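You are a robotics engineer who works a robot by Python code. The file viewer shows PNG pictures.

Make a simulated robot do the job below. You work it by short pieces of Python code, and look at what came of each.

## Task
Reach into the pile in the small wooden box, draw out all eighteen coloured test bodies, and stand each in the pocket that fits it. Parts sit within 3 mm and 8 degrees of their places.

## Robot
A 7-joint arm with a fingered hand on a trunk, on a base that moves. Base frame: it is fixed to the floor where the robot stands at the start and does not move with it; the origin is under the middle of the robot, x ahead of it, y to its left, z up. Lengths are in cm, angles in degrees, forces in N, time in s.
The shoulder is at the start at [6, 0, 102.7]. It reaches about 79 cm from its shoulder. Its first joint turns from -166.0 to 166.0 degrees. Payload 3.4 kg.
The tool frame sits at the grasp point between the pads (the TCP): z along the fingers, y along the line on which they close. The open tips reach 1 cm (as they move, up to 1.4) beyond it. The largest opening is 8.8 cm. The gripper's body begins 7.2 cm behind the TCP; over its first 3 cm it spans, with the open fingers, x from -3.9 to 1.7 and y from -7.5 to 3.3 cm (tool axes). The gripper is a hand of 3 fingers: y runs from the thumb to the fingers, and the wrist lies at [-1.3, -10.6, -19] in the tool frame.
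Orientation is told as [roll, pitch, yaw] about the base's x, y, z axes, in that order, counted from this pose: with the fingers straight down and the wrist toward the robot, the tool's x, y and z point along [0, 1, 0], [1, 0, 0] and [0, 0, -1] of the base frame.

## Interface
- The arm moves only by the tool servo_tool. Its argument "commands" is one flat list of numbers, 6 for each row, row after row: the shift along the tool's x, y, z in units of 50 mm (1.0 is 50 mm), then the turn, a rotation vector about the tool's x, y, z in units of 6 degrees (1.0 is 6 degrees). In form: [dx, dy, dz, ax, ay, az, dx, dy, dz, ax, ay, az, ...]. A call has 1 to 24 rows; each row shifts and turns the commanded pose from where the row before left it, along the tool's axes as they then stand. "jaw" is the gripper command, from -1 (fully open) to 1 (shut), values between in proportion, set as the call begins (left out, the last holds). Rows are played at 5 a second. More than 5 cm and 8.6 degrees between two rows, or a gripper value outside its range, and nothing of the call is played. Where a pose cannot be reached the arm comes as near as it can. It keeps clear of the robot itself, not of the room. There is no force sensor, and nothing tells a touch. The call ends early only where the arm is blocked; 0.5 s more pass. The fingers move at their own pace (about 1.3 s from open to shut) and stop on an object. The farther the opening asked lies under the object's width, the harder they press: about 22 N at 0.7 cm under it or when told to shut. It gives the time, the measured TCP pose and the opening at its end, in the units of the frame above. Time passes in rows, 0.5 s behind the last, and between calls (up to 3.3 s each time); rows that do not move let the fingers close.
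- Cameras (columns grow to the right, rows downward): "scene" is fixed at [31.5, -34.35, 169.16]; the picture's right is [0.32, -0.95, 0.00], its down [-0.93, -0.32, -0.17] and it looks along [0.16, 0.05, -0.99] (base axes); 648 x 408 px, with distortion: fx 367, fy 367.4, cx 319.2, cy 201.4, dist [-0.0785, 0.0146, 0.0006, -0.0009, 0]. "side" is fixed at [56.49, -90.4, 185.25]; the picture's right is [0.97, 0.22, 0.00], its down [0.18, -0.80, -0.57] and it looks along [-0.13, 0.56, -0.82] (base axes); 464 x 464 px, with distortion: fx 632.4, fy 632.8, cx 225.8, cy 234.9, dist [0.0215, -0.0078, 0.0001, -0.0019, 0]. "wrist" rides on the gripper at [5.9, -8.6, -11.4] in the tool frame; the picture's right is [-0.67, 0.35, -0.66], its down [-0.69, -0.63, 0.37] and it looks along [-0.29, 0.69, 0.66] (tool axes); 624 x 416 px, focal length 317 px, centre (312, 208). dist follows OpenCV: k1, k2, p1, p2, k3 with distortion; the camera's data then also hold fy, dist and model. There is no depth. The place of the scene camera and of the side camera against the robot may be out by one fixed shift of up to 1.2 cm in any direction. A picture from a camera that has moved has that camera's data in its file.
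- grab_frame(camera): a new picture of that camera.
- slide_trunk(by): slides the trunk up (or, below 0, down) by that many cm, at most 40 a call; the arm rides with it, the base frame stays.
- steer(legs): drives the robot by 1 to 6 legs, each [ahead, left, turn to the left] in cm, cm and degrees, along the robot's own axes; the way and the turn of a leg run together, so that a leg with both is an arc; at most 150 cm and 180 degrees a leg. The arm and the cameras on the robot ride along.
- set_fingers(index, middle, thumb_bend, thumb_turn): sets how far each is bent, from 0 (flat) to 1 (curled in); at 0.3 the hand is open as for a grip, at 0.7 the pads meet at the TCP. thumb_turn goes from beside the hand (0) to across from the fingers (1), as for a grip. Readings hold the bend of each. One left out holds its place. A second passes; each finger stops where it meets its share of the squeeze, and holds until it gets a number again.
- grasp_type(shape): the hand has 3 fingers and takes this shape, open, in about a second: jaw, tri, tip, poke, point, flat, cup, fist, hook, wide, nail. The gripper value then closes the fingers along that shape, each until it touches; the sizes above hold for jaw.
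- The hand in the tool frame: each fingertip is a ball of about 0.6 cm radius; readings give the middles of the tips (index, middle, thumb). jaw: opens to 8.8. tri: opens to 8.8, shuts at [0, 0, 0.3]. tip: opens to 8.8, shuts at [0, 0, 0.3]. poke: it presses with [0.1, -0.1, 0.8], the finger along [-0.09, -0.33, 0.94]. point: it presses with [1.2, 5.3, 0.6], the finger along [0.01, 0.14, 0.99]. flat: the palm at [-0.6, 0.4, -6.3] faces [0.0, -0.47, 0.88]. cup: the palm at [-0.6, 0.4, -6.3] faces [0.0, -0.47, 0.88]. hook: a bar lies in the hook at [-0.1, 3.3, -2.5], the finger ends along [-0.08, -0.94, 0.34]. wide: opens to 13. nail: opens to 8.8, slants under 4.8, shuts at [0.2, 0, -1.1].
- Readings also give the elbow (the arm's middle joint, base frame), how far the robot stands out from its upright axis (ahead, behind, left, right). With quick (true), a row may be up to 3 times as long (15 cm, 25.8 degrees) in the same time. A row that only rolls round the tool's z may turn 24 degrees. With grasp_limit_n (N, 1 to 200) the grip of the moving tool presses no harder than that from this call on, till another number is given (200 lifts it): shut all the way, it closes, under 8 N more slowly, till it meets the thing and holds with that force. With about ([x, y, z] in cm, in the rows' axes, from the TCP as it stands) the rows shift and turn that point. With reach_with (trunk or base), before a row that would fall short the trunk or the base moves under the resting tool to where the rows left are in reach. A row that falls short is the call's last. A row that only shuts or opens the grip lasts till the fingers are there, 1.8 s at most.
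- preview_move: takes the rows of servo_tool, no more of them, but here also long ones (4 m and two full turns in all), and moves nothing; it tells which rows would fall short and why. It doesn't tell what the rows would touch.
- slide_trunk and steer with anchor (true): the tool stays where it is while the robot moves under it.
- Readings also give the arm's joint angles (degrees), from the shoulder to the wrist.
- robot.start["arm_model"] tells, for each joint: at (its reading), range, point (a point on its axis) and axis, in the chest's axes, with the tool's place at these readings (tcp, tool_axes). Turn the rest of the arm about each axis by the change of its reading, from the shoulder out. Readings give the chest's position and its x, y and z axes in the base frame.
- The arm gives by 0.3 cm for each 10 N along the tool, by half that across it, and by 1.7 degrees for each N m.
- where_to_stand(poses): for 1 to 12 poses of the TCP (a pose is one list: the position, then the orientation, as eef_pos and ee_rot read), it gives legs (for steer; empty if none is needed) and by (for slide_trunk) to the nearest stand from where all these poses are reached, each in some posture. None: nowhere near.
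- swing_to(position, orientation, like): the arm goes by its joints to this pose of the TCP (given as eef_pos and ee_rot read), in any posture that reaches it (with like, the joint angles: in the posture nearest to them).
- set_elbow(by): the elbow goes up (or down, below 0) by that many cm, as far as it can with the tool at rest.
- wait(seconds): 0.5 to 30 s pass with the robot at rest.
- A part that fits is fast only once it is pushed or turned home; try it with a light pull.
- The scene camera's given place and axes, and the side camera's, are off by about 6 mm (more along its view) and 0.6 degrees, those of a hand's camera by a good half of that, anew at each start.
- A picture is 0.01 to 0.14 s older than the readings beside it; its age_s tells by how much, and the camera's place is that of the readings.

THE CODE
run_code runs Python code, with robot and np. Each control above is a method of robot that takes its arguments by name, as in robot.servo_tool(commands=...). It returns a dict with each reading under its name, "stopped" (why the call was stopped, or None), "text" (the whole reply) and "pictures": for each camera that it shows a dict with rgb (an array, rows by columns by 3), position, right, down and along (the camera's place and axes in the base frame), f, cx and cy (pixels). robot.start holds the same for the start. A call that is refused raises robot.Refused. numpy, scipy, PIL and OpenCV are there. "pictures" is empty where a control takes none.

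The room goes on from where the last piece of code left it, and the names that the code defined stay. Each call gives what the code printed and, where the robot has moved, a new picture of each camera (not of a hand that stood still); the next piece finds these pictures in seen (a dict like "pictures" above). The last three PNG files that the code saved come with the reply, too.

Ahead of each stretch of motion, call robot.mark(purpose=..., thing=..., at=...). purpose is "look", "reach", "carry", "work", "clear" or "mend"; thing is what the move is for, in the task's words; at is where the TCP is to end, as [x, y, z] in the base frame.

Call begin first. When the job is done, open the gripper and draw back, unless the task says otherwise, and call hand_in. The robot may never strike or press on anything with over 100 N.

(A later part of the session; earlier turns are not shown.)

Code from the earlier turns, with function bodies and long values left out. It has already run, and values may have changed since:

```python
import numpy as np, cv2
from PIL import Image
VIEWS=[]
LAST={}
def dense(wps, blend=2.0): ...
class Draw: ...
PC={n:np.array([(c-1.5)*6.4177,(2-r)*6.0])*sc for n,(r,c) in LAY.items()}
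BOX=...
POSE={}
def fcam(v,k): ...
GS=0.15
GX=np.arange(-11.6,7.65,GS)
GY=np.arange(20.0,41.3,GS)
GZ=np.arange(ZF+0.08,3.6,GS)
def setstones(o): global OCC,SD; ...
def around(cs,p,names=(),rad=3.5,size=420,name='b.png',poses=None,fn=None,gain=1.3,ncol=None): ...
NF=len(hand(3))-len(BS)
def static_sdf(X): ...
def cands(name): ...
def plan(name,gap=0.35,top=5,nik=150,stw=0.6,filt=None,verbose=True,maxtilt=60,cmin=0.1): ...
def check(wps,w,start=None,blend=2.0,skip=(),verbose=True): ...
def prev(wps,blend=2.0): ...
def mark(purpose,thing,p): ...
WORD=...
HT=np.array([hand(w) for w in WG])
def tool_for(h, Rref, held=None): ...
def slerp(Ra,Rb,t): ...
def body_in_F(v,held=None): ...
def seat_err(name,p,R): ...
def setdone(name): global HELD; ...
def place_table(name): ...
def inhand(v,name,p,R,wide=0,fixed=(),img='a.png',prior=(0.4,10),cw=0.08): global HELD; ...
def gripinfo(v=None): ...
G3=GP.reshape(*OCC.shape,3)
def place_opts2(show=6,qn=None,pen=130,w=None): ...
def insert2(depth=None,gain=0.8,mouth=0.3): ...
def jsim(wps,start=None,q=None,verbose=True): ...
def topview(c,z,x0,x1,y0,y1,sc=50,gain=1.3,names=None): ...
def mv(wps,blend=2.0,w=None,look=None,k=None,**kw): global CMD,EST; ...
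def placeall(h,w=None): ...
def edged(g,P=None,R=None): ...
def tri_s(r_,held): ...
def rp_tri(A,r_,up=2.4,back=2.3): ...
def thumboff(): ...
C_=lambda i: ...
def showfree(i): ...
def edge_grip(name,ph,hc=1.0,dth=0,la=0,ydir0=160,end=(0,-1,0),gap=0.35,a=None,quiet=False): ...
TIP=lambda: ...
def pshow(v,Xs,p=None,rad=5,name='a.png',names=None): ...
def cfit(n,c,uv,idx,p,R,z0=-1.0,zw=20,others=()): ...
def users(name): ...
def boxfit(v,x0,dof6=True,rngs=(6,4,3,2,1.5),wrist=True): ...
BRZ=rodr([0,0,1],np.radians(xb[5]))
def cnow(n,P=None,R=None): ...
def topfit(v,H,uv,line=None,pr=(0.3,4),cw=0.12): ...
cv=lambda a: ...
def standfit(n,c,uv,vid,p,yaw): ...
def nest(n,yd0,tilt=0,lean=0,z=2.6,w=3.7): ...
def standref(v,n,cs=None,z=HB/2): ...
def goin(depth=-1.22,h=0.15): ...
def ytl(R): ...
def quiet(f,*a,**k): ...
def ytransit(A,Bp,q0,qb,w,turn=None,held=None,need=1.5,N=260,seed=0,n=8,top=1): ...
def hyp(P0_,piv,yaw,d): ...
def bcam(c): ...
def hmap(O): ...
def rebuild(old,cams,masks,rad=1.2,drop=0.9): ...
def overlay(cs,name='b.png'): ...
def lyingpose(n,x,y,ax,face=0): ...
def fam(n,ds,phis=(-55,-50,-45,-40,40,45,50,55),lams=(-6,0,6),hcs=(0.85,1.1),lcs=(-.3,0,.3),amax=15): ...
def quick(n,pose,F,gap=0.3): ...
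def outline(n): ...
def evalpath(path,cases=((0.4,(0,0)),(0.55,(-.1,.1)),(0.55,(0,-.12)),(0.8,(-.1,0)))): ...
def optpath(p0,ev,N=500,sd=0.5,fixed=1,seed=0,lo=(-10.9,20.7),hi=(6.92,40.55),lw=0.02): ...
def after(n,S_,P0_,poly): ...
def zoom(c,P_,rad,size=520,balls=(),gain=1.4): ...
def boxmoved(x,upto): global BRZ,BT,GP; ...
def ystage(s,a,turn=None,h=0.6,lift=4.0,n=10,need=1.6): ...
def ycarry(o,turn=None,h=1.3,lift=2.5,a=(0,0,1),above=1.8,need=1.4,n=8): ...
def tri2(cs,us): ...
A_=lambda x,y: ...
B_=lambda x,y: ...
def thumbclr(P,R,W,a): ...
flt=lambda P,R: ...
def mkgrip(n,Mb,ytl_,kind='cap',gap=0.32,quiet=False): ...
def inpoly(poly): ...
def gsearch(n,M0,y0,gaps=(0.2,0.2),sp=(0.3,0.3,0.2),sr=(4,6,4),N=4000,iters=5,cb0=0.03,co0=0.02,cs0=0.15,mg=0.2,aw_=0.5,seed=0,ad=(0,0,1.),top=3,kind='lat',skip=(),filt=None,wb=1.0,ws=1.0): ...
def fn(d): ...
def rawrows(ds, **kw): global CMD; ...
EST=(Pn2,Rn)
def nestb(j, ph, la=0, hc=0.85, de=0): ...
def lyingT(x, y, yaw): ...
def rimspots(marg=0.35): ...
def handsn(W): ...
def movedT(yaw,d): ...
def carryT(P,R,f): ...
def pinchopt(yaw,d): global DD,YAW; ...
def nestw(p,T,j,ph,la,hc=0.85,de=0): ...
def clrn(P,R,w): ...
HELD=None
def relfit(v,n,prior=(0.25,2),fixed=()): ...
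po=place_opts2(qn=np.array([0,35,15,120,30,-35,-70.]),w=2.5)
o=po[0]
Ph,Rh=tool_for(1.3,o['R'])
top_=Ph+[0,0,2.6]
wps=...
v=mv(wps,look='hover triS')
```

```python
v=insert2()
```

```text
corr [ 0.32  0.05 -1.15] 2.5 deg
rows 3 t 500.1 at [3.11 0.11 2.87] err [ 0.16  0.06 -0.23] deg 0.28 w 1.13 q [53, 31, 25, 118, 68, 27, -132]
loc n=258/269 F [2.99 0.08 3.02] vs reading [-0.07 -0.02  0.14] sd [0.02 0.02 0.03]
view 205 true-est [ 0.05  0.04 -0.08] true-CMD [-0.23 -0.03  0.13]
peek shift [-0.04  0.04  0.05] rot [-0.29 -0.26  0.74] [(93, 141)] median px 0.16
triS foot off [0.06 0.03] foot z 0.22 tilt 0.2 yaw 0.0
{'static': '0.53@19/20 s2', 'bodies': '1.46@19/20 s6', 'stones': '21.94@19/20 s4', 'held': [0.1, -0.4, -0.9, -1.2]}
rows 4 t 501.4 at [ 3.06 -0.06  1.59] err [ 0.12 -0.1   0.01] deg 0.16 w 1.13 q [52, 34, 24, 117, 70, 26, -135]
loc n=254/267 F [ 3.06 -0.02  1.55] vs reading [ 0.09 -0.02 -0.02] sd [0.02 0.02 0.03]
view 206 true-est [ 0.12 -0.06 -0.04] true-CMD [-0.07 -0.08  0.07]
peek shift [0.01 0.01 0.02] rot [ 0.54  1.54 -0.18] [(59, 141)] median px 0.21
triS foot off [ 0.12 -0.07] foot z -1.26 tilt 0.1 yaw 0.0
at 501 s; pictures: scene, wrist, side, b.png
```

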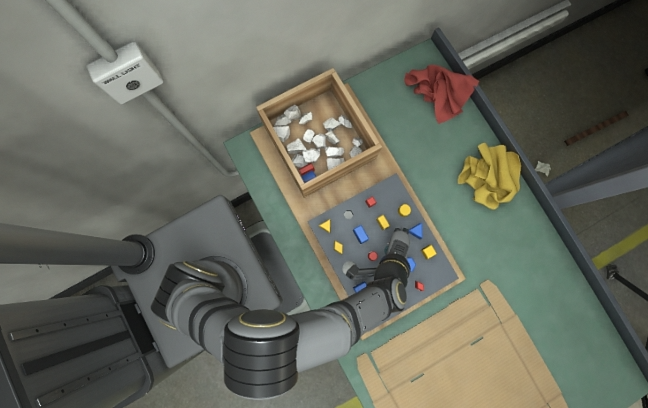

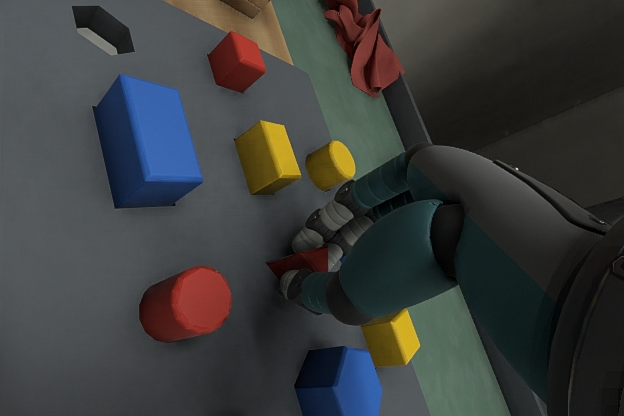

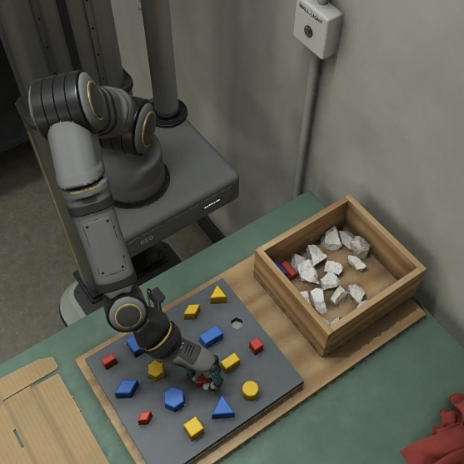

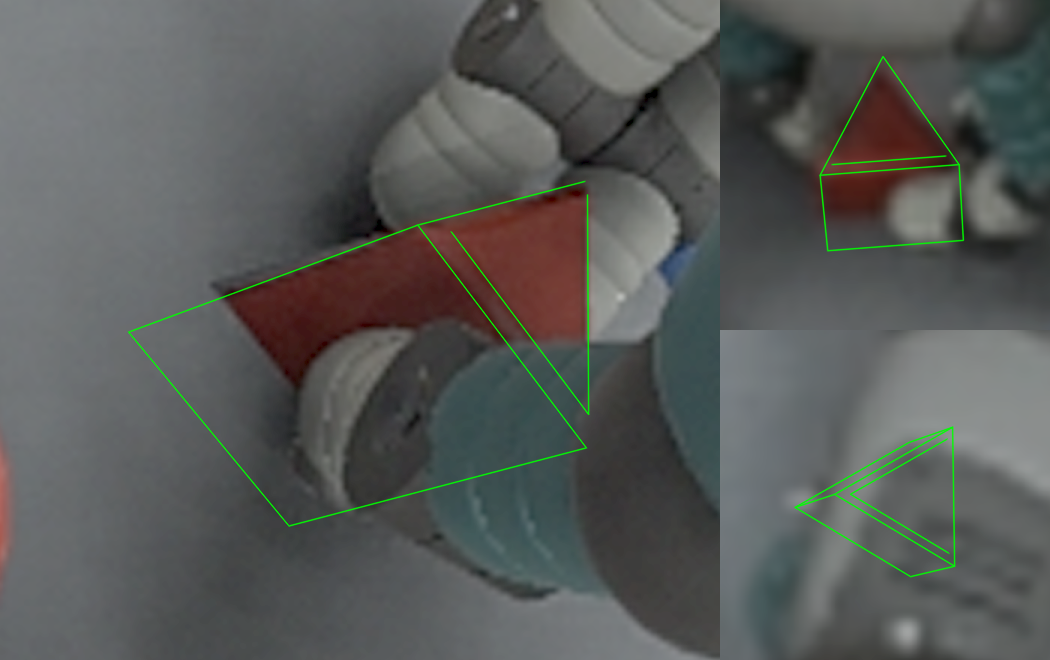

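```python
setdone('triS')
ims=[topview(bcam(c),0.7,-12,-1,19.5,31,46,1.3) for c in (C_(71),C_(81),C_(193),fcam(v,'scene'),fcam(v,'side'),C_(162))]
Image.fromarray(np.vstack([np.hstack(ims[:3]),np.hstack(ims[3:])])).save('a.png')
X0=frombox([-8.5,26.5,0.5])
for i in range(40,207):
    c=C_(i); u=c.proj(X0[None])[0]; cp=tobox(c.p); dep=(X0-c.p)@c.R[2]
    if dep>3 and 0<u[0]<420 and 0<u[1]<416 and cp[1]>19.5 and cp[0]>-12: print(i,VIEWS[i]['tag'],u.round(),np.round(cp,1),end=' | ')
```

```text
50 pre recL [ 48. 264.] [ 2.  23.9 13.9] | 51 at recL [ 61. 237.] [ 0.8 24.6 10.2] | 52 grip [ 60. 237.] [ 0.7 24.6 10.2] | 59 pre recM [136. 311.] [-10.4  22.7  15.9] | 60 pushed recM [137. 341.] [-10.7  24.3  12.7] | 61 at recM [155. 319.] [-10.6  23.5  12.2] | 62 at recM [164. 323.] [-10.9  23.5  12. ] | 63 grip [168. 324.] [-11.   23.5  11.9] | 71 pre cirS [236. 181.] [-1.6 23.4 19.4] | 72 at cirS [279. 143.] [ 0.6 21.5 14.4] | 73 grip [279. 142.] [ 0.6 21.4 14.3] | 81 pre hexL [ 28. 187.] [-6.7 23.  19.1] | 82 at hexL [ 48. 112.] [-7.2 20.5 13.2] | 83 at hexL [ 54. 106.] [-7.2 20.2 13. ] | 84 grip [ 49. 108.] [-7.  20.4 13.2] | 96 at triL [13. 36.] [-8.6 21.8  8.6] | 97 grip [16. 37.] [-8.6 21.8  8.6] | 99 at triL [ 8. 54.] [-7.3 21.3 10.2] | 100 dragged triL [ 86. 151.] [-9.8 21.9 10.2] | 101 dragged triL [ 75. 142.] [-9.5 21.8 10.2] | 118 pre stone [ 50. 384.] [-8.3 24.5 14. ] | 147 pre push rhM [ 25. 184.] [-2.6 21.5 14.4] |
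at 501 s; pictures: a.png
```

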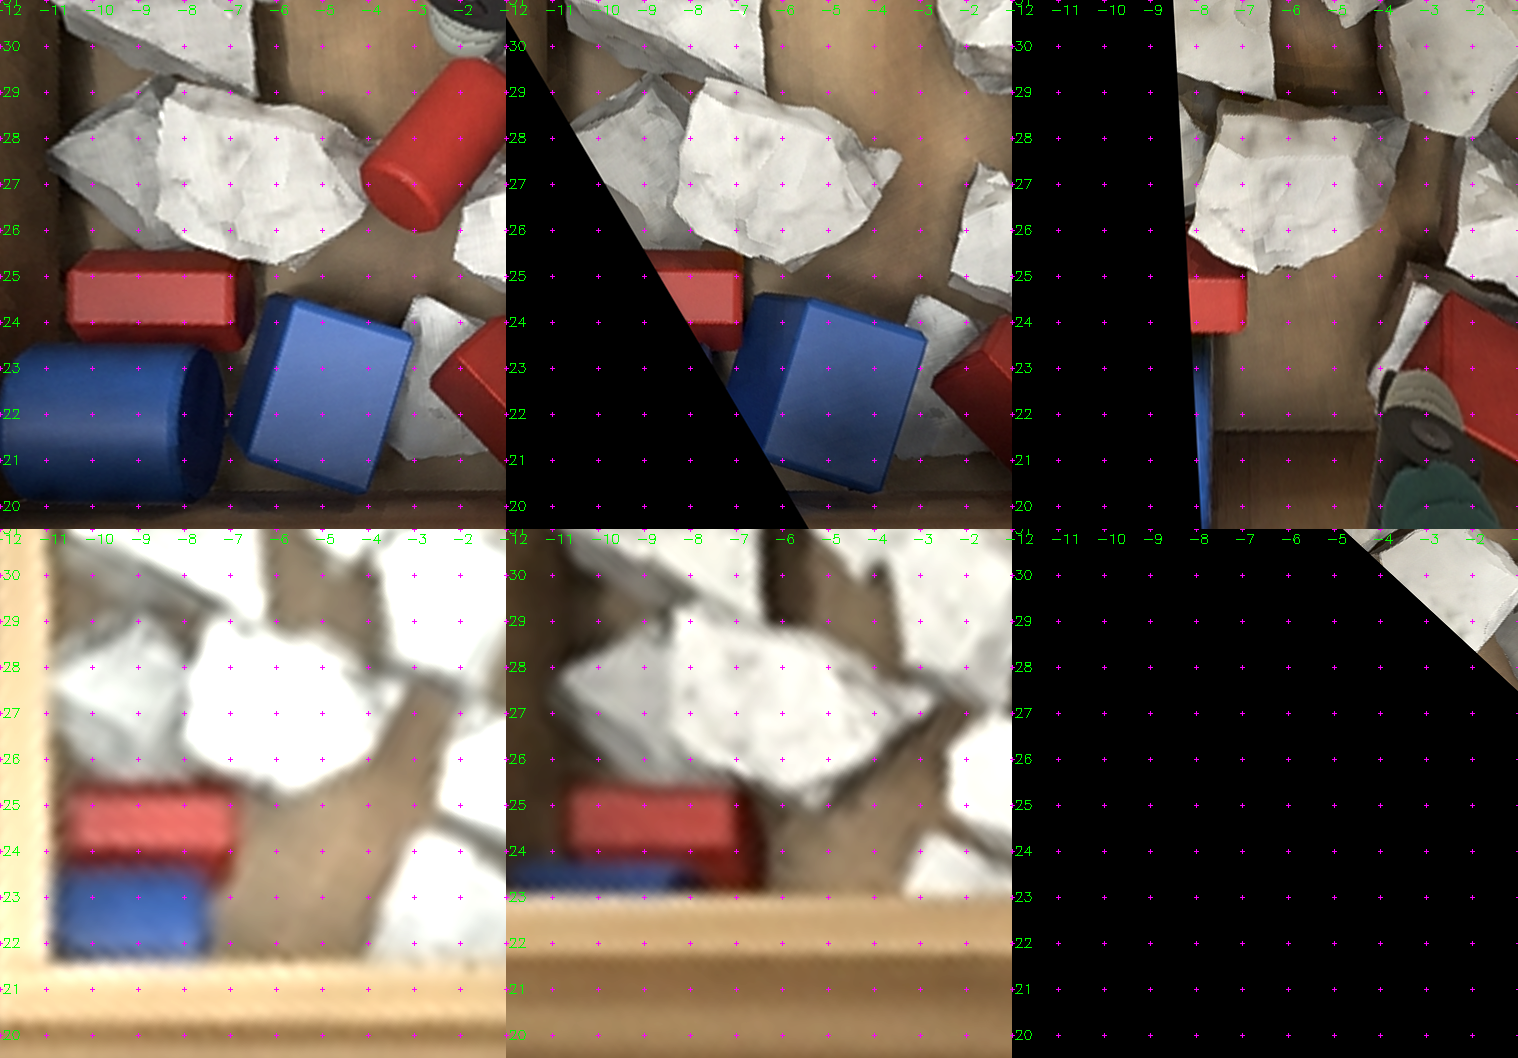

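```python
ims=[topview(bcam(C_(i)),0.7,-12,-2.5,24,30.5,80,1.25) for i in (71,72,81,193)]
Image.fromarray(np.vstack([np.hstack(ims[:2]),np.hstack(ims[2:])])).save('a.png')
ims=[topview(bcam(C_(i)),0.7,-12,-2.5,24,30.5,80,1.25) for i in (51,59,100,194)]
Image.fromarray(np.vstack([np.hstack(ims[:2]),np.hstack(ims[2:])])).save('b.png')
for i in (71,72,81,193,51,59,100,194): print(i,tobox(C_(i).p).round(1))
```

```text
71 [-1.6 23.4 19.4]
72 [ 0.6 21.5 14.4]
81 [-6.7 23.  19.1]
193 [-7.3 34.3 14.1]
51 [ 0.8 24.6 10.2]
59 [-10.4  22.7  15.9]
100 [-9.8 21.9 10.2]
194 [-5.  35.9  9.5]
at 501 s; pictures: a.png, b.png
```

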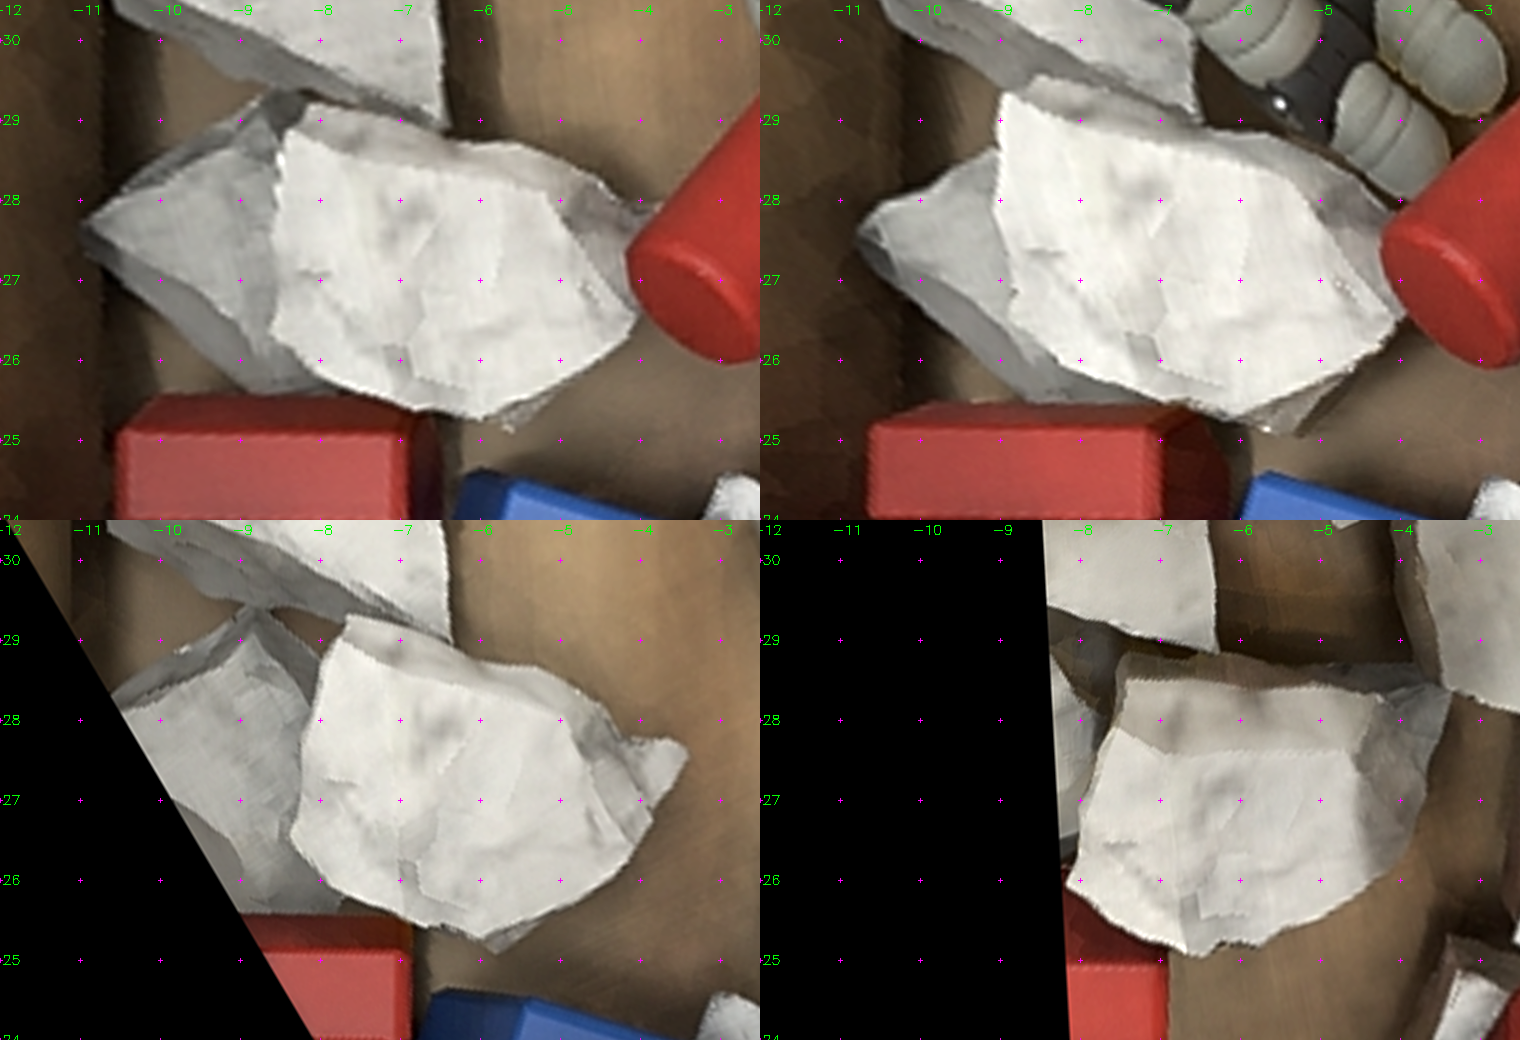

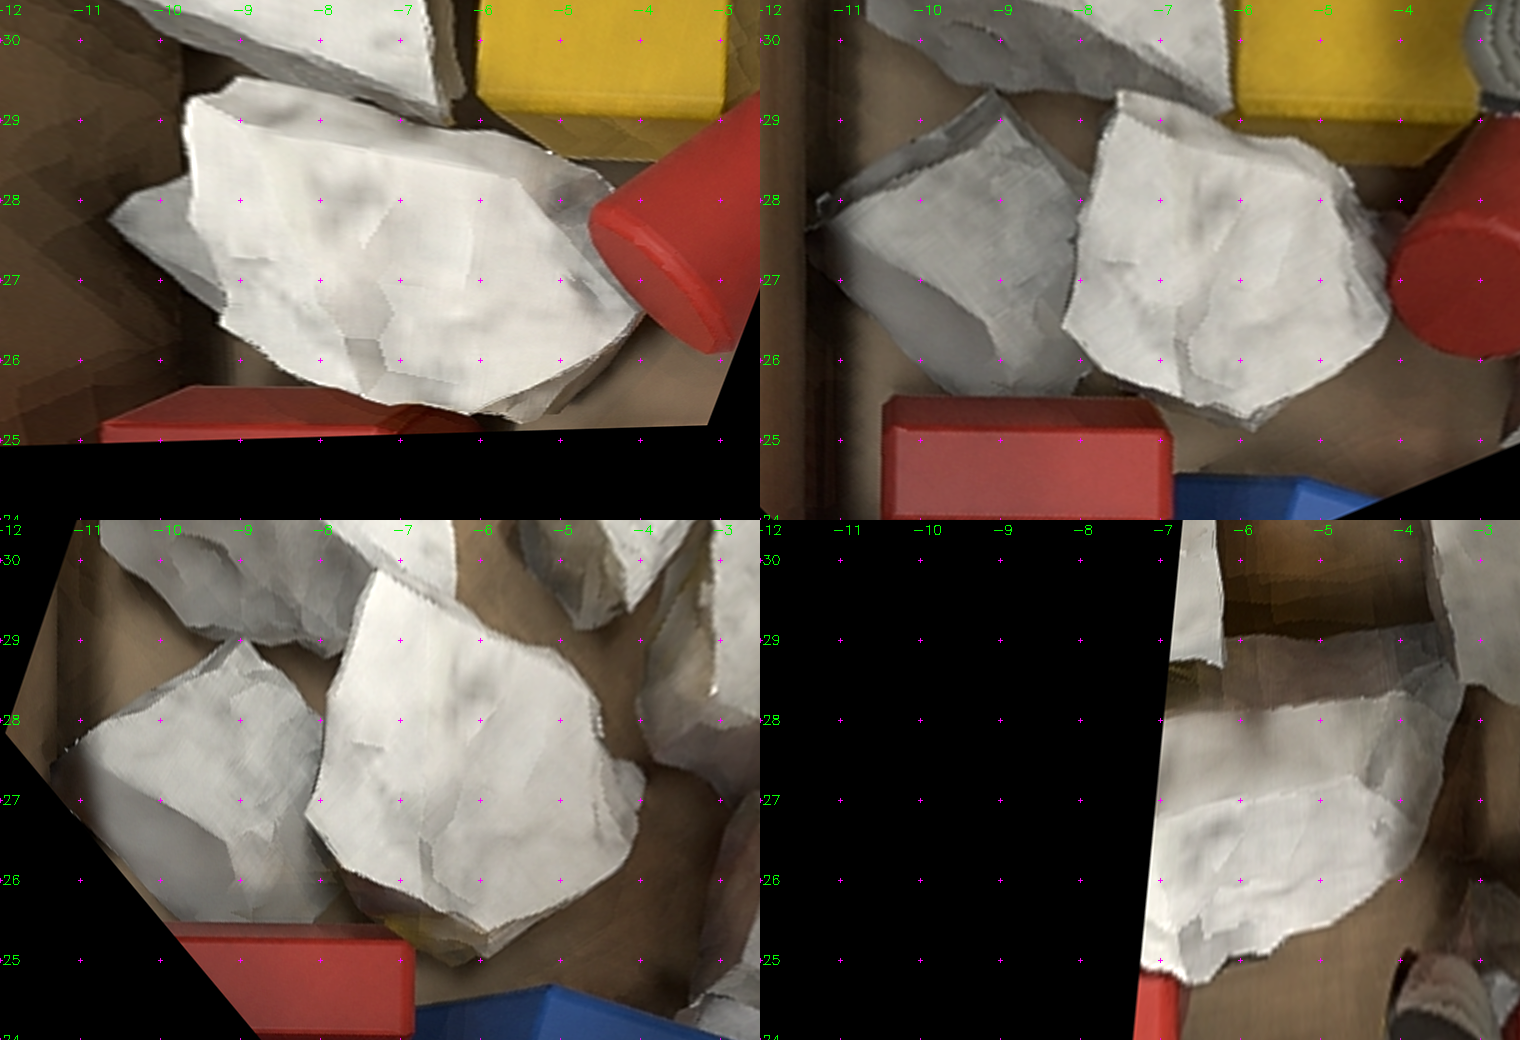

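```python
import inspect
print(len(VIEWS)); 
cs_=[bcam(fcam(v,'scene')),bcam(fcam(v,'side'))]
ims=[topview(c,0.5,-13,9,19,42,30,1.5) for c in cs_]
Image.fromarray(np.hstack(ims)).save('a.png')
for i in range(len(VIEWS)-32,len(VIEWS)):
    vv=VIEWS[i]; c=bcam(vv['cam']); u=c.proj(np.array([-7,25,0.5])); print(i,vv.get('name',vv.get('tag','')),c.p.round(1),u.round())
print([k for k in v])
```

```text
207
175 at rhL [ 3.  14.1 12.1] [320. 246.]
176 at rhL [ 2.8 13.9 12.1] [322. 249.]
177 at rhL [ 3.  13.9 12. ] [322. 247.]
178 at rhL [ 2.4 14.1 12.5] [325. 247.]
179 grip [ 2.5 14.  12.4] [325. 246.]
180 lift rhL [ 2.7 14.6 14.7] [294. 256.]
181 lift rhL [ 2.7 14.6 14.7] [294. 256.]
182 over spot rhL [-2.  15.6 14.5] [-2702.  1059.]
183 pre rhL [16.3 19.  12.1] [-707. 1469.]
184 at rhL [15.1 19.  10.1] [-973. 1900.]
185 grip [15.1 19.  10.3] [-942. 1842.]
186 hover rhL [-16.8 -12.3  15.1] [-990.  928.]
187 mouth rhL [-16.8 -12.5  14. ] [-913.  863.]
188 in rhL [-17.  -12.6  12.5] [-1027.   865.]
189 pre triS [-17.   27.7   9.8] [163. 257.]
190 at triS [-15.9  26.4   6.6] [217. 232.]
191 grip [-15.9  26.4   6.6] [219. 232.]
192 dragged triS [-17.2  20.3   6.7] [253. 193.]
193 pre triS [-7.3 34.3 14.1] [212. 383.]
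194 at triS [-5.  35.9  9.5] [251. 407.]
195 grip [-5.1 35.7  9.4] [249. 405.]
196 over spot triS [ -5.9 -15.9  10. ] [  -14. -1088.]
197 at triS [ -5.9 -15.7   9.7] [  -36. -1117.]
198 at triS [ -6.  -15.6   9.7] [  -32. -1106.]
199 regrip triS [ -4.1 -22.7  13.9] [-229. 1520.]
200 at triS [ -2.5 -20.7  13.1] [-290. 1773.]
201 at triS [ -2.5 -20.7  13. ] [-297. 1786.]
202 grip [ -2.5 -20.8  13. ] [-304. 1790.]
203 lifted triS [ -2.6 -20.5  15.9] [-128. 1498.]
204 hover triS [-11.9  -1.8  13.7] [ -16. -250.]
205 mouth triS [-11.3  -2.1  12.7] [ -17. -254.]
206 in triS [-11.2  -2.2  11.3] [ -12. -296.]
['tag', 'pics', 'pos', 'rot', 'tips', 'width', 'q', 'bend', 'shape', 'chest', 'chestR', 'cmd', 'cam', 'hm', 'F', 'ngood', 'sd']
at 501 s; pictures: a.png
```

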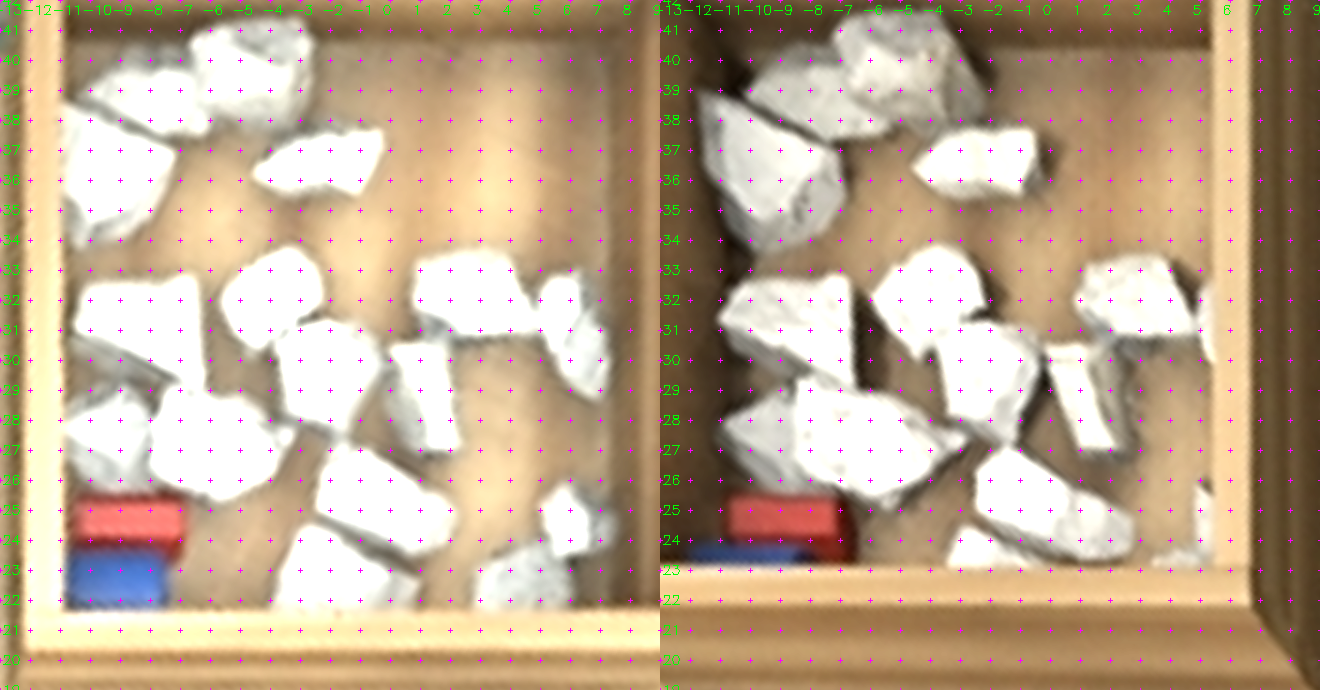

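```python
ims=[]
for i in (189,192,193,181):
    c=C_(i); ims.append(around([c],frombox([-7,25,0.5]),['hexS','cirL'],6,640,None,gain=1.3))
Image.fromarray(np.vstack([np.hstack(ims[:2]),np.hstack(ims[2:])])).save('a.png')
print(HT[0].round(2).tolist(), NF)
```

```text
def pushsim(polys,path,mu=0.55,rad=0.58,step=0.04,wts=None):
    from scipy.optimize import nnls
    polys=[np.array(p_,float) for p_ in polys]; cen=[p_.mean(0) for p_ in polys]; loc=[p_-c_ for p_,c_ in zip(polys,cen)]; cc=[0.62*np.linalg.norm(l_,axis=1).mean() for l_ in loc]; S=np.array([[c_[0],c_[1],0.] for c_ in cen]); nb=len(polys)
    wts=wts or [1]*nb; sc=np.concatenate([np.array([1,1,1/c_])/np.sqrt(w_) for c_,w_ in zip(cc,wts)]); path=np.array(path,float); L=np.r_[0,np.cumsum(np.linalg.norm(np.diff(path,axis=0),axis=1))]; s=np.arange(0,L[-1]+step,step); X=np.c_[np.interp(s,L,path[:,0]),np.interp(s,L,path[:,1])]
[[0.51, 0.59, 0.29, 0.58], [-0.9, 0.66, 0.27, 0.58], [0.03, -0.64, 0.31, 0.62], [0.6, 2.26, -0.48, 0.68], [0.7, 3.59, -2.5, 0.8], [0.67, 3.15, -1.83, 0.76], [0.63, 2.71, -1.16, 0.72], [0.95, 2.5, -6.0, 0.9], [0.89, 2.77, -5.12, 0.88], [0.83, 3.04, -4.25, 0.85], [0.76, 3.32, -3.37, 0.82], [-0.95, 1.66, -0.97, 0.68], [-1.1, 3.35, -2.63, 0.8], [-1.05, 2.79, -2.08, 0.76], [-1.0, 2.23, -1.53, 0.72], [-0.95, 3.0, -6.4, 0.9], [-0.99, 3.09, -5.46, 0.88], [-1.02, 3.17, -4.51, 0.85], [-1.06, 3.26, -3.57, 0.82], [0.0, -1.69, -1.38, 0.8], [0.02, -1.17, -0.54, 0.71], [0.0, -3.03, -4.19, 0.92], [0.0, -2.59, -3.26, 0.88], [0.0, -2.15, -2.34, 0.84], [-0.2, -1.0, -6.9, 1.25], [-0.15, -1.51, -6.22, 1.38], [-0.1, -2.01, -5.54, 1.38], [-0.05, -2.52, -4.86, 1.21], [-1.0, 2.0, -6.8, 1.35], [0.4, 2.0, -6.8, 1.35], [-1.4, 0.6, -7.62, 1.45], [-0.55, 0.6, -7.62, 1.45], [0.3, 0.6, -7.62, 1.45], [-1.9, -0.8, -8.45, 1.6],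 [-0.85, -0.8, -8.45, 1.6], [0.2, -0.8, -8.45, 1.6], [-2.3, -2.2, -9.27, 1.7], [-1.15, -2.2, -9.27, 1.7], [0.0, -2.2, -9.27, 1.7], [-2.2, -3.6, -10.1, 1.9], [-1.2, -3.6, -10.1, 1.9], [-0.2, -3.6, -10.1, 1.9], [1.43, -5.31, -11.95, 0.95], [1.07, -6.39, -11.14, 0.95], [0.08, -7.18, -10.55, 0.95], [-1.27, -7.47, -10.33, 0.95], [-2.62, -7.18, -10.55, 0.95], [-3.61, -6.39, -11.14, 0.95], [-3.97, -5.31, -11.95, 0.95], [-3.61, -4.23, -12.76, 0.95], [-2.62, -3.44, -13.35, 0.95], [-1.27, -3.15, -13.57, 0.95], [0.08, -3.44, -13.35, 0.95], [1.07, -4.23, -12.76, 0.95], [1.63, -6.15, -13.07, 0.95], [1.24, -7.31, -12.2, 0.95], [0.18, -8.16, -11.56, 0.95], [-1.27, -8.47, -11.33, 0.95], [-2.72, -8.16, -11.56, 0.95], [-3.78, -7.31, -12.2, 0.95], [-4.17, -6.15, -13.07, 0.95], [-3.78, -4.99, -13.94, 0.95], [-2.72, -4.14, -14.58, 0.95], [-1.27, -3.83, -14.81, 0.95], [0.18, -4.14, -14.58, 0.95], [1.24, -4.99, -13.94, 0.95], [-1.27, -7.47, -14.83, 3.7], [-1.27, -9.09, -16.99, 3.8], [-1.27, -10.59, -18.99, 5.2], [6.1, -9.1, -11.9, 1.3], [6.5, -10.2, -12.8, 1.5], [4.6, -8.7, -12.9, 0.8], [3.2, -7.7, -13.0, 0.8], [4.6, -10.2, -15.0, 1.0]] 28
at 501 s; pictures: a.png
```

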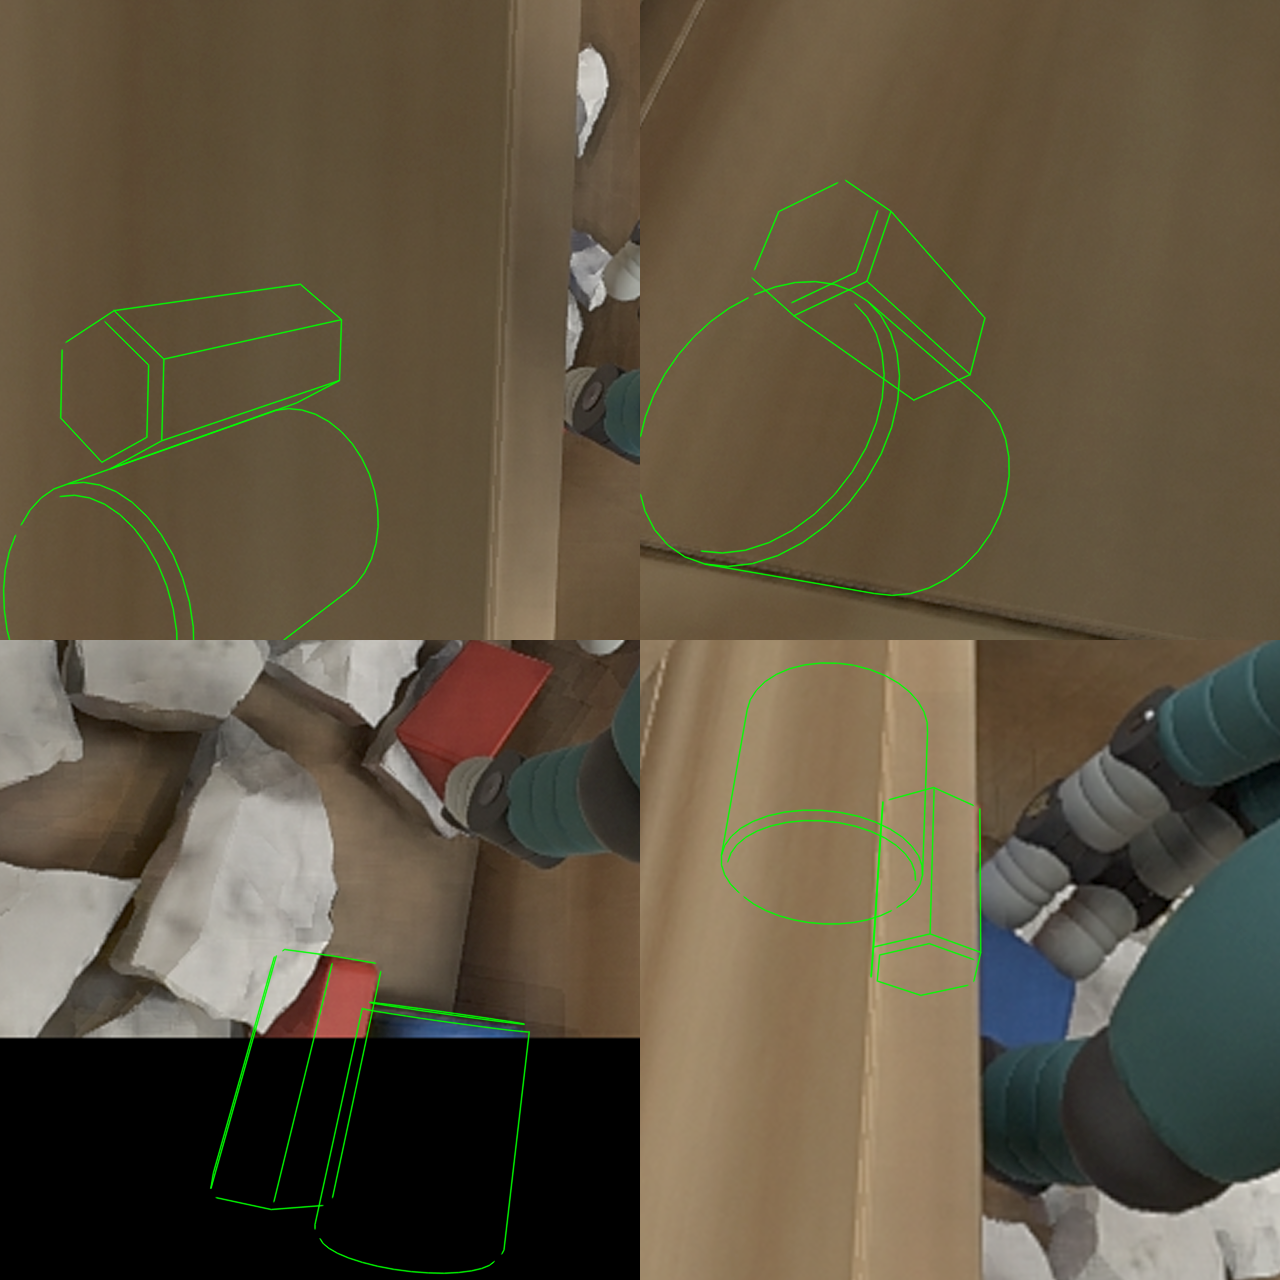

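```python
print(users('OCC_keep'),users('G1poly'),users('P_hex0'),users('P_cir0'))
OCC_keep=OCC.copy(); P_hex0=POSE['hexS']; P_cir0=POSE['cirL']
hm_=np.where(OCC.any(2),GZ[np.clip(OCC.shape[2]-1-OCC[:,:,::-1].argmax(2),0,len(GZ)-1)],-1)
ix=[int(round((x-GX[0])/GS)) for x in np.arange(-11,3.1,0.5)]
print('      ',' '.join('%4.1f'%GX[i] for i in ix))
for y in np.arange(32,20,-0.5):
    j=int(round((y-GY[0])/GS)); print('%5.1f '%y,' '.join('%4.1f'%hm_[i,j] if hm_[i,j]>-0.9 else '   .' for i in ix))
print(tobox(POSE['hexS'][0]),BRZ.T@POSE['hexS'][1],tobox(POSE['cirL'][0]),BRZ.T@POSE['cirL'][1])
```

```text
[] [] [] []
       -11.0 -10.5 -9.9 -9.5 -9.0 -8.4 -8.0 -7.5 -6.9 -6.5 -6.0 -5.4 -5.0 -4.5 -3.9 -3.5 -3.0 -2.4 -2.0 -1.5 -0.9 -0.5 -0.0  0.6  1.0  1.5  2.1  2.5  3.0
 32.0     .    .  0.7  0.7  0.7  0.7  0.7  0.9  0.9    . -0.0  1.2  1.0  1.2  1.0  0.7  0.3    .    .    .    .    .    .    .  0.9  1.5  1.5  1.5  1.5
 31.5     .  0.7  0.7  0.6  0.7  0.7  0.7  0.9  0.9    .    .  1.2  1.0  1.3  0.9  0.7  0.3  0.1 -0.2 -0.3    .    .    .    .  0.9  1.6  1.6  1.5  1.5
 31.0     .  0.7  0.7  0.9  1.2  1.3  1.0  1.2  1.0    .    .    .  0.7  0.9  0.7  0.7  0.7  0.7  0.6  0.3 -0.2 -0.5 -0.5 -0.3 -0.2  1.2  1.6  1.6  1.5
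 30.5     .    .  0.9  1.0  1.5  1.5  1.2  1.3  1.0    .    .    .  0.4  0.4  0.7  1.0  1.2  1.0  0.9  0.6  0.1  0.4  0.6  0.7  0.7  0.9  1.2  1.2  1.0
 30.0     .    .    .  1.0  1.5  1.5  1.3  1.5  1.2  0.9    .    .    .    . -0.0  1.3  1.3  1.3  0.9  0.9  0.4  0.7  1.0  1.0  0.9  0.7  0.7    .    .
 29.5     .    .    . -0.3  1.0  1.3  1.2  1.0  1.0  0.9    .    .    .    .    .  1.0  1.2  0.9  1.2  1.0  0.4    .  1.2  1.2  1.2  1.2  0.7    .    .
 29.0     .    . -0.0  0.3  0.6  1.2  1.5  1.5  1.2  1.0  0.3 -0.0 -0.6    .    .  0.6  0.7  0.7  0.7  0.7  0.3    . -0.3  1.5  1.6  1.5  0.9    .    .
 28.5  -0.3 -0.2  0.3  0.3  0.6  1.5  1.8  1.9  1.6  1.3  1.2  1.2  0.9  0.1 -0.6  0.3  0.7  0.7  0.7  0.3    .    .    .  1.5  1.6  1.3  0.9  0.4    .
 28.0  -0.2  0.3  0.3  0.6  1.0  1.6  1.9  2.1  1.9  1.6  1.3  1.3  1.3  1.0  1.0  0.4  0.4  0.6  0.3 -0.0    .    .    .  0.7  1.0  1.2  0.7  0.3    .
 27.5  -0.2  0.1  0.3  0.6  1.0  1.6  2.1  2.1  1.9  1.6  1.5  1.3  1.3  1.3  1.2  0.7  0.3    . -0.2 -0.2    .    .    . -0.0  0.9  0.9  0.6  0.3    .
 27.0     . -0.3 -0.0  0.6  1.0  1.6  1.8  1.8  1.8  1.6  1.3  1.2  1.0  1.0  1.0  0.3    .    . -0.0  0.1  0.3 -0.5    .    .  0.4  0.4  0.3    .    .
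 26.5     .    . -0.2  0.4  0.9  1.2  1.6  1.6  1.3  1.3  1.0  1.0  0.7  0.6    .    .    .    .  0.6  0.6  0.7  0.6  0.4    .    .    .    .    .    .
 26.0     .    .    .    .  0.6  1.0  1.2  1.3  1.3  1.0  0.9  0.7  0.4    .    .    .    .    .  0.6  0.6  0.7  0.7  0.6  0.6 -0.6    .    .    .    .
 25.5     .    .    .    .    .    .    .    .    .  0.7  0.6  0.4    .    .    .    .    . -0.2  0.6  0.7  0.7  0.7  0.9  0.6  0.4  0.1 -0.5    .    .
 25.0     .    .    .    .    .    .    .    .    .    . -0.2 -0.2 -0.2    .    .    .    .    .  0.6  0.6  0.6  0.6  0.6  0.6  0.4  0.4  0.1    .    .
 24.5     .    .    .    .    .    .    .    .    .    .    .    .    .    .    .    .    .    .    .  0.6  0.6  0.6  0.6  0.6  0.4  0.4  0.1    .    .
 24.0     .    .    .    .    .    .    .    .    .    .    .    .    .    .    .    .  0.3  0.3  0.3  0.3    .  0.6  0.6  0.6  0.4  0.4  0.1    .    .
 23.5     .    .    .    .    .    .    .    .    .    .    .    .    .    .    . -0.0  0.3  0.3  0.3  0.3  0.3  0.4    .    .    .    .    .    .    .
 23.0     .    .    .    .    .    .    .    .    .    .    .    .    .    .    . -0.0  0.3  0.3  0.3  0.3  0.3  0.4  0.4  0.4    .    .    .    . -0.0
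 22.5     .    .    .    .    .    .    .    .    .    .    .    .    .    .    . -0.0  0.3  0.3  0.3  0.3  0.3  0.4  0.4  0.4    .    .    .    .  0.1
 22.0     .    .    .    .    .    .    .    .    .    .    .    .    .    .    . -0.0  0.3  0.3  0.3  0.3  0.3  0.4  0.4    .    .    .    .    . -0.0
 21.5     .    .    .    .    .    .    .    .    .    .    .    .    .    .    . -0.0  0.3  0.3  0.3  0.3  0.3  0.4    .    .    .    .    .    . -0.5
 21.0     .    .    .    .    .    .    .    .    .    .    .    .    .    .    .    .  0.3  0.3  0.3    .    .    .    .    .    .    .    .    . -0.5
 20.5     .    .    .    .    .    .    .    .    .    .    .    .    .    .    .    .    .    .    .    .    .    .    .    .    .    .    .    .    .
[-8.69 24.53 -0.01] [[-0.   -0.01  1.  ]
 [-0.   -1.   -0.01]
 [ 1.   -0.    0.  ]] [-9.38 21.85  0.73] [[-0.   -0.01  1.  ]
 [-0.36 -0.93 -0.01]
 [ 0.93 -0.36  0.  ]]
at 501 s; pictures: none, as the robot has not moved
```

```python
G1poly=[(-8.9,25.4),(-8.9,28.2),(-7.9,29.0),(-4.3,29.1),(-3.9,28.4),(-3.0,27.8),(-3.2,26.8),(-4.8,24.7),(-6.6,24.7)]
OCC_noG1=OCC_keep&~(inpoly(G1poly)&((G3[...,2]>0.5)|(G3[...,0]>-7.7)))
setstones(OCC_noG1)
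for dx in (1.2,1.8,2.4,3.0):
    POSE['hexS']=hyp(P_hex0,(-8.7,24.5),0,(dx,0)); print('dx',dx); gs_=plan('hexS',top=4)
setstones(OCC_keep); print('with G1')
for dx,yaw in ((2.4,0),(3.0,0),(3.0,-20),(3.0,-40)):
    POSE['hexS']=hyp(P_hex0,(-8.7,24.5),yaw,(dx,yaw/40)); print('dx',dx,yaw); gs_=plan('hexS',top=3)
POSE['hexS']=P_hex0
```

```text
dx 1.2
hexS none (walls)
dx 1.8
hexS none (walls)
dx 2.4
hexS none (walls)
dx 3.0
hexS none (walls)
with G1
dx 2.4 0
hexS none (walls)
dx 3.0 0
hexS none (walls)
dx 3.0 -20
hexS none (walls)
dx 3.0 -40
hexS none (walls)
at 501 s; pictures: none, as the robot has not moved
```

```python
print(BOX, np.degrees(np.arctan2(BRZ[1,0],BRZ[0,0])))
setstones(OCC_noG1)
for dx in (1.8,2.8):
    POSE['hexS']=hyp(P_hex0,(-8.7,24.5),0,(dx,0)); c0_=tobox(POSE['hexS'][0])
    for t_ in (-30,-40,-50):
        print('dx',dx,t_)
        try: gs_=gsearchn('hexS',c0_+[0.9,0,0.1],[-90,t_,-12],sr=(5,1,5),top=2,N=3000,iters=4,ad=(0.4,0.1,1))
        except Exception as e: print(e)
POSE['hexS']=P_hex0; setstones(OCC_keep)
```

```text
[-1.99 30.63  0.04 10.73 11.74  1.19  7.46] 0.2634198696612384
dx 1.8 -30
s-22.3 ytl [-92. -27. -12.] w1.99 ang [20. 20.  4.] 20 clr [0.16 0.32 1.04 0.05] tips [[-5.43, 22.86, 0.33], [-6.67, 22.84, 1.0], [-6.07, 26.42, -0.14]] [-33, 63, 4, 66, 152, -101, -56]
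s-22.3 ytl [-92. -27. -12.] w1.99 ang [20. 20.  3.] 20 clr [0.15 0.08 0.86 0.05] tips [[-5.68, 22.85, 0.32], [-6.92, 22.85, 0.99], [-6.3, 26.42, -0.15]] [-33, 63, 4, 66, 153, -102, -56]
dx 1.8 -40
s-34.3 ytl [-83. -37.  -4.] w2.06 ang [27. 28. 14.] 34 clr [0.16 0.08 0.37 0.03] tips [[-5.82, 22.83, -0.23], [-6.92, 22.64, 0.63], [-6.79, 26.42, -0.16]] [-37, 64, -6, 64, -18, 100, 106]
s-34.6 ytl [-83. -37.  -5.] w2.05 ang [27. 28. 17.] 35 clr [0.17 0.05 0.29 0.03] tips [[-5.86, 22.83, -0.22], [-6.95, 22.64, 0.66], [-6.86, 26.41, -0.2]] [-38, 65, -7, 63, -18, 101, 106]
dx 1.8 -50
s-56.3 ytl [-75. -47.  -2.] w2.08 ang [35. 33. 20.] 35 clr [ 0.04  0.5   0.02 -0.14] tips [[-5.61, 22.94, -0.38], [-6.5, 22.64, 0.68], [-6.98, 26.42, -0.13]] [-48, 74, -29, 54, -3, 106, 84]
s-57.8 ytl [-76. -47.  -3.] w2.06 ang [35. 32. 22.] 35 clr [ 0.01  0.34  0.04 -0.14] tips [[-5.75, 22.93, -0.41], [-6.66, 22.64, 0.63], [-7.06, 26.41, -0.19]] [-48, 74, -28, 55, -3, 105, 86]
dx 2.8 -30
s-23.1 ytl [-91. -28. -12.] w2.00 ang [20. 20.  5.] 20 clr [0.15 0.39 0.94 0.03] tips [[-5.38, 22.86, 0.29], [-6.61, 22.83, 0.98], [-6.07, 26.43, -0.15]] [-33, 63, 4, 65, 152, -102, -58]
s-23.2 ytl [-90. -26. -11.] w2.00 ang [20. 20.  5.] 20 clr [0.15 0.78 0.68 0.03] tips [[-4.95, 22.86, 0.3], [-6.21, 22.81, 0.94], [-5.65, 26.43, -0.15]] [-33, 62, 4, 67, 152, -100, -56]
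dx 2.8 -40
s-36.9 ytl [-82. -38.  -6.] w2.06 ang [26. 27. 19.] 36 clr [0.14 0.39 0.4  0.01] tips [[-5.53, 22.85, -0.21], [-6.61, 22.64, 0.68], [-6.62, 26.41, -0.23]] [-38, 66, -7, 62, -19, 101, 105]
s-36.9 ytl [-81. -37.  -5.] w2.07 ang [29. 28. 20.] 36 clr [0.14 0.77 0.09 0.01] tips [[-5.14, 22.85, -0.24], [-6.23, 22.62, 0.63], [-6.27, 26.4, -0.22]] [-32, 65, 4, 63, 153, -102, -71]
dx 2.8 -50
s-104.5 ytl [-106.  -48.    0.] w1.91 ang [17. 34. 29.] 34 clr [-0.7   1.26  0.19  0.04] tips [[-4.73, 22.76, 0.04], [-5.64, 22.96, 1.1], [-4.04, 26.26, 0.39]] None
s-104.6 ytl [-107.  -48.   -0.] w1.94 ang [17. 33. 29.] 34 clr [-0.71  1.26  0.17  0.04] tips [[-4.72, 22.75, 0.03], [-5.64, 22.96, 1.08], [-4.02, 26.27, 0.36]] None
at 501 s; pictures: none, as the robot has not moved
```

```python
print(HT[42][:28].round(2).tolist())
setstones(OCC_noG1)
for dx in (1.8,):
    POSE['hexS']=hyp(P_hex0,(-8.7,24.5),0,(dx,0)); c0_=tobox(POSE['hexS'][0])
    for t_ in (25,35,45):
        print('dx',dx,t_)
        try: gs_=gsearchn('hexS',c0_+[0.9,0,0.1],[90,t_,10],sr=(5,1,5),top=2,N=3000,iters=4,ad=(0.4,0.1,1))
        except Exception as e: print(e)
POSE['hexS']=P_hex0; setstones(OCC_keep)
for n_ in ('hexS','cirL'):
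    D_=cands(n_); PT_,dz_=place_table(n_); ok_=PT_.max(1)>0.15; print(n_,np.unique(D_['G'][:,2]),np.unique(D_['G'][ok_,2]))
```

```text
[[0.51, 2.67, 0.29, 0.58], [-0.9, 2.76, 0.27, 0.58], [0.03, -2.72, 0.27, 0.62], [0.6, 3.6, -0.54, 0.68], [0.7, 3.94, -2.55, 0.8], [0.67, 3.82, -1.88, 0.76], [0.63, 3.71, -1.22, 0.72], [0.95, 2.5, -6.0, 0.9], [0.89, 2.86, -5.14, 0.88], [0.82, 3.22, -4.27, 0.85], [0.76, 3.58, -3.41, 0.82], [-1.02, 3.41, -0.96, 0.68], [-1.1, 4.28, -2.85, 0.8], [-1.07, 3.99, -2.23, 0.76], [-1.05, 3.7, -1.6, 0.72], [-0.95, 3.0, -6.4, 0.9], [-0.99, 3.32, -5.51, 0.88], [-1.02, 3.64, -4.63, 0.85], [-1.06, 3.96, -3.74, 0.82], [0.0, -2.91, -1.34, 0.8], [0.02, -2.81, -0.54, 0.71], [0.0, -3.13, -4.05, 0.92], [0.0, -3.06, -3.16, 0.88], [0.0, -2.98, -2.26, 0.84], [-0.2, -1.0, -6.9, 1.25], [-0.15, -1.53, -6.19, 1.38], [-0.1, -2.07, -5.47, 1.38], [-0.05, -2.6, -4.76, 1.21]]
dx 1.8 25
s-31.1 ytl [97. 21.  0.] w2.02 ang [31.  8. 31.] 31 clr [0.15 1.2  0.56 0.12] tips [[-6.64, 26.27, 0.46], [-5.34, 26.5, -0.02], [-5.76, 22.69, 0.28]] [1, 47, 11, 92, 33, 65, -102]
s-31.2 ytl [98. 22. -0.] w2.01 ang [31. 10. 31.] 31 clr [0.16 1.35 0.65 0.12] tips [[-6.55, 26.24, 0.49], [-5.26, 26.5, -0.01], [-5.6, 22.7, 0.29]] [0, 48, 10, 90, 33, 67, -102]
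dx 1.8 35
s-33.1 ytl [99. 29.  0.] w1.54 ang [31. 31. 31.] 31 clr [0.18 0.99 0.45 0.1 ] tips [[-6.83, 26.05, 0.99], [-5.61, 26.3, 0.32], [-5.96, 22.98, 0.75]] [-1, 52, 9, 84, 31, 74, -96]
s-33.2 ytl [99. 30.  0.] w1.57 ang [32. 32. 31.] 32 clr [0.18 0.81 0.23 0.13] tips [[-7.05, 26.06, 0.97], [-5.84, 26.32, 0.29], [-6.15, 22.97, 0.73]] [-2, 53, 9, 83, 31, 75, -96]
dx 1.8 45
s-43.9 ytl [99. 41. 12.] w1.70 ang [43. 18. 26.] 43 clr [0.16 1.27 0.15 0.13] tips [[-6.99, 26.16, 0.72], [-5.94, 26.39, -0.2], [-5.69, 23.06, 0.92]] [-10, 63, 5, 65, 24, 90, -84]
s-44.1 ytl [99. 41. 12.] w1.63 ang [42. 17. 27.] 42 clr [0.19 1.3  0.23 0.11] tips [[-6.91, 26.13, 0.82], [-5.88, 26.37, -0.11], [-5.64, 23.09, 0.98]] [-10, 64, 5, 64, 25, 91, -84]
hexS [-80. -75. -70. -65. -60. -55. -50. -45. -40. -35. -30. -25. -20. -15. -10.  -5.   0.   5.  10.  15.  20.  25.  30.  35.  40.  45.  50.  55.  60.  65.  70.
  75.  80.] [-50. -45. -40. -35. -30. -25. -20. -15. -10.  -5.   0.   5.  10.  15.  20.  25.  30.  35.  40.  45.  50.  55.]
cirL [-80. -75. -70. -65. -60. -55. -50. -45. -40. -35. -30. -25. -20. -15. -10.  -5.   0.   5.  10.  15.  20.  25.  30.  35.  40.  45.  50.  55.  60.  65.  70.
  75.  80.] [-55. -50. -45. -40. -35. -30. -25. -20. -15. -10.  -5.   0.   5.  10.  15.  20.  25.  30.  35.  40.  45.  50.  55.  60.]
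at 501 s; pictures: none, as the robot has not moved
```

```python
X_=frombox([-6,27.2,0.8]); L_=[]
for i in range(90,len(VIEWS)):
    try: c=C_(i)
    except Exception as e: continue
    u=c.proj(X_); d=(X_-c.p)@c.R[2]
    if d<3 or not(30<u[0]<594 and 30<u[1]<386): continue
    s=np.linspace(0.05,0.9,40)[:,None]; 
    if static_sdf(c.p+s*(X_-c.p)).min()<0.3: continue
    L_.append(i); print(i,VIEWS[i]['tag'],tobox(c.p).round(1),u.round())
```

```text
93 at triL [-9.2 25.1  8.8] [ 58. 186.]
94 grip [-9.1 25.1  8.9] [ 56. 186.]
95 lift triL [-9.6 24.1  9.5] [ 88. 160.]
96 at triL [-8.6 21.8  8.6] [136. 116.]
97 grip [-8.6 21.8  8.6] [137. 116.]
98 lift triL [-8.6 21.7  9.7] [113. 119.]
99 at triL [-7.3 21.3 10.2] [120. 120.]
100 dragged triL [-9.8 21.9 10.2] [172. 193.]
101 dragged triL [-9.5 21.8 10.2] [165. 186.]
118 pre stone [-8.3 24.5 14. ] [146. 358.]
147 pre push rhM [-2.6 21.5 14.4] [ 87. 228.]
149 push rhM [-1.2 23.2 10.1] [ 34. 145.]
173 pre rhL [ 3.2 14.3 16.1] [307. 281.]
180 lift rhL [ 2.7 14.6 14.7] [325. 278.]
181 lift rhL [ 2.7 14.6 14.7] [325. 278.]
193 pre triS [-7.3 34.3 14.1] [179. 349.]
194 at triS [-5.  35.9  9.5] [219. 379.]
195 grip [-5.1 35.7  9.4] [216. 376.]
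at 501 s; pictures: none, as the robot has not moved
```

```python
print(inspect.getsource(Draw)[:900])
ims=[around([C_(i)],frombox([-6,27.2,0.8]),['hexS'],4.2,520,None,gain=1.25) for i in (193,194,147,149,118,99)]
Image.fromarray(np.vstack([np.hstack(ims[:3]),np.hstack(ims[3:])])).save('a.png')
ims=[topview(bcam(C_(i)),0.5,-10,-1,23,32,60,1.2) for i in (193,194)]+[topview(bcam(fcam(v,'scene')),0.5,-10,-1,23,32,60,0.9)]
Image.fromarray(np.hstack(ims)).save('b.png')
```

```text
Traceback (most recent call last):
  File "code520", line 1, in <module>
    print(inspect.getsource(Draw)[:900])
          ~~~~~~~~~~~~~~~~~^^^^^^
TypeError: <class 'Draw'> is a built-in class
at 501 s; pictures: none, as the robot has not moved
```

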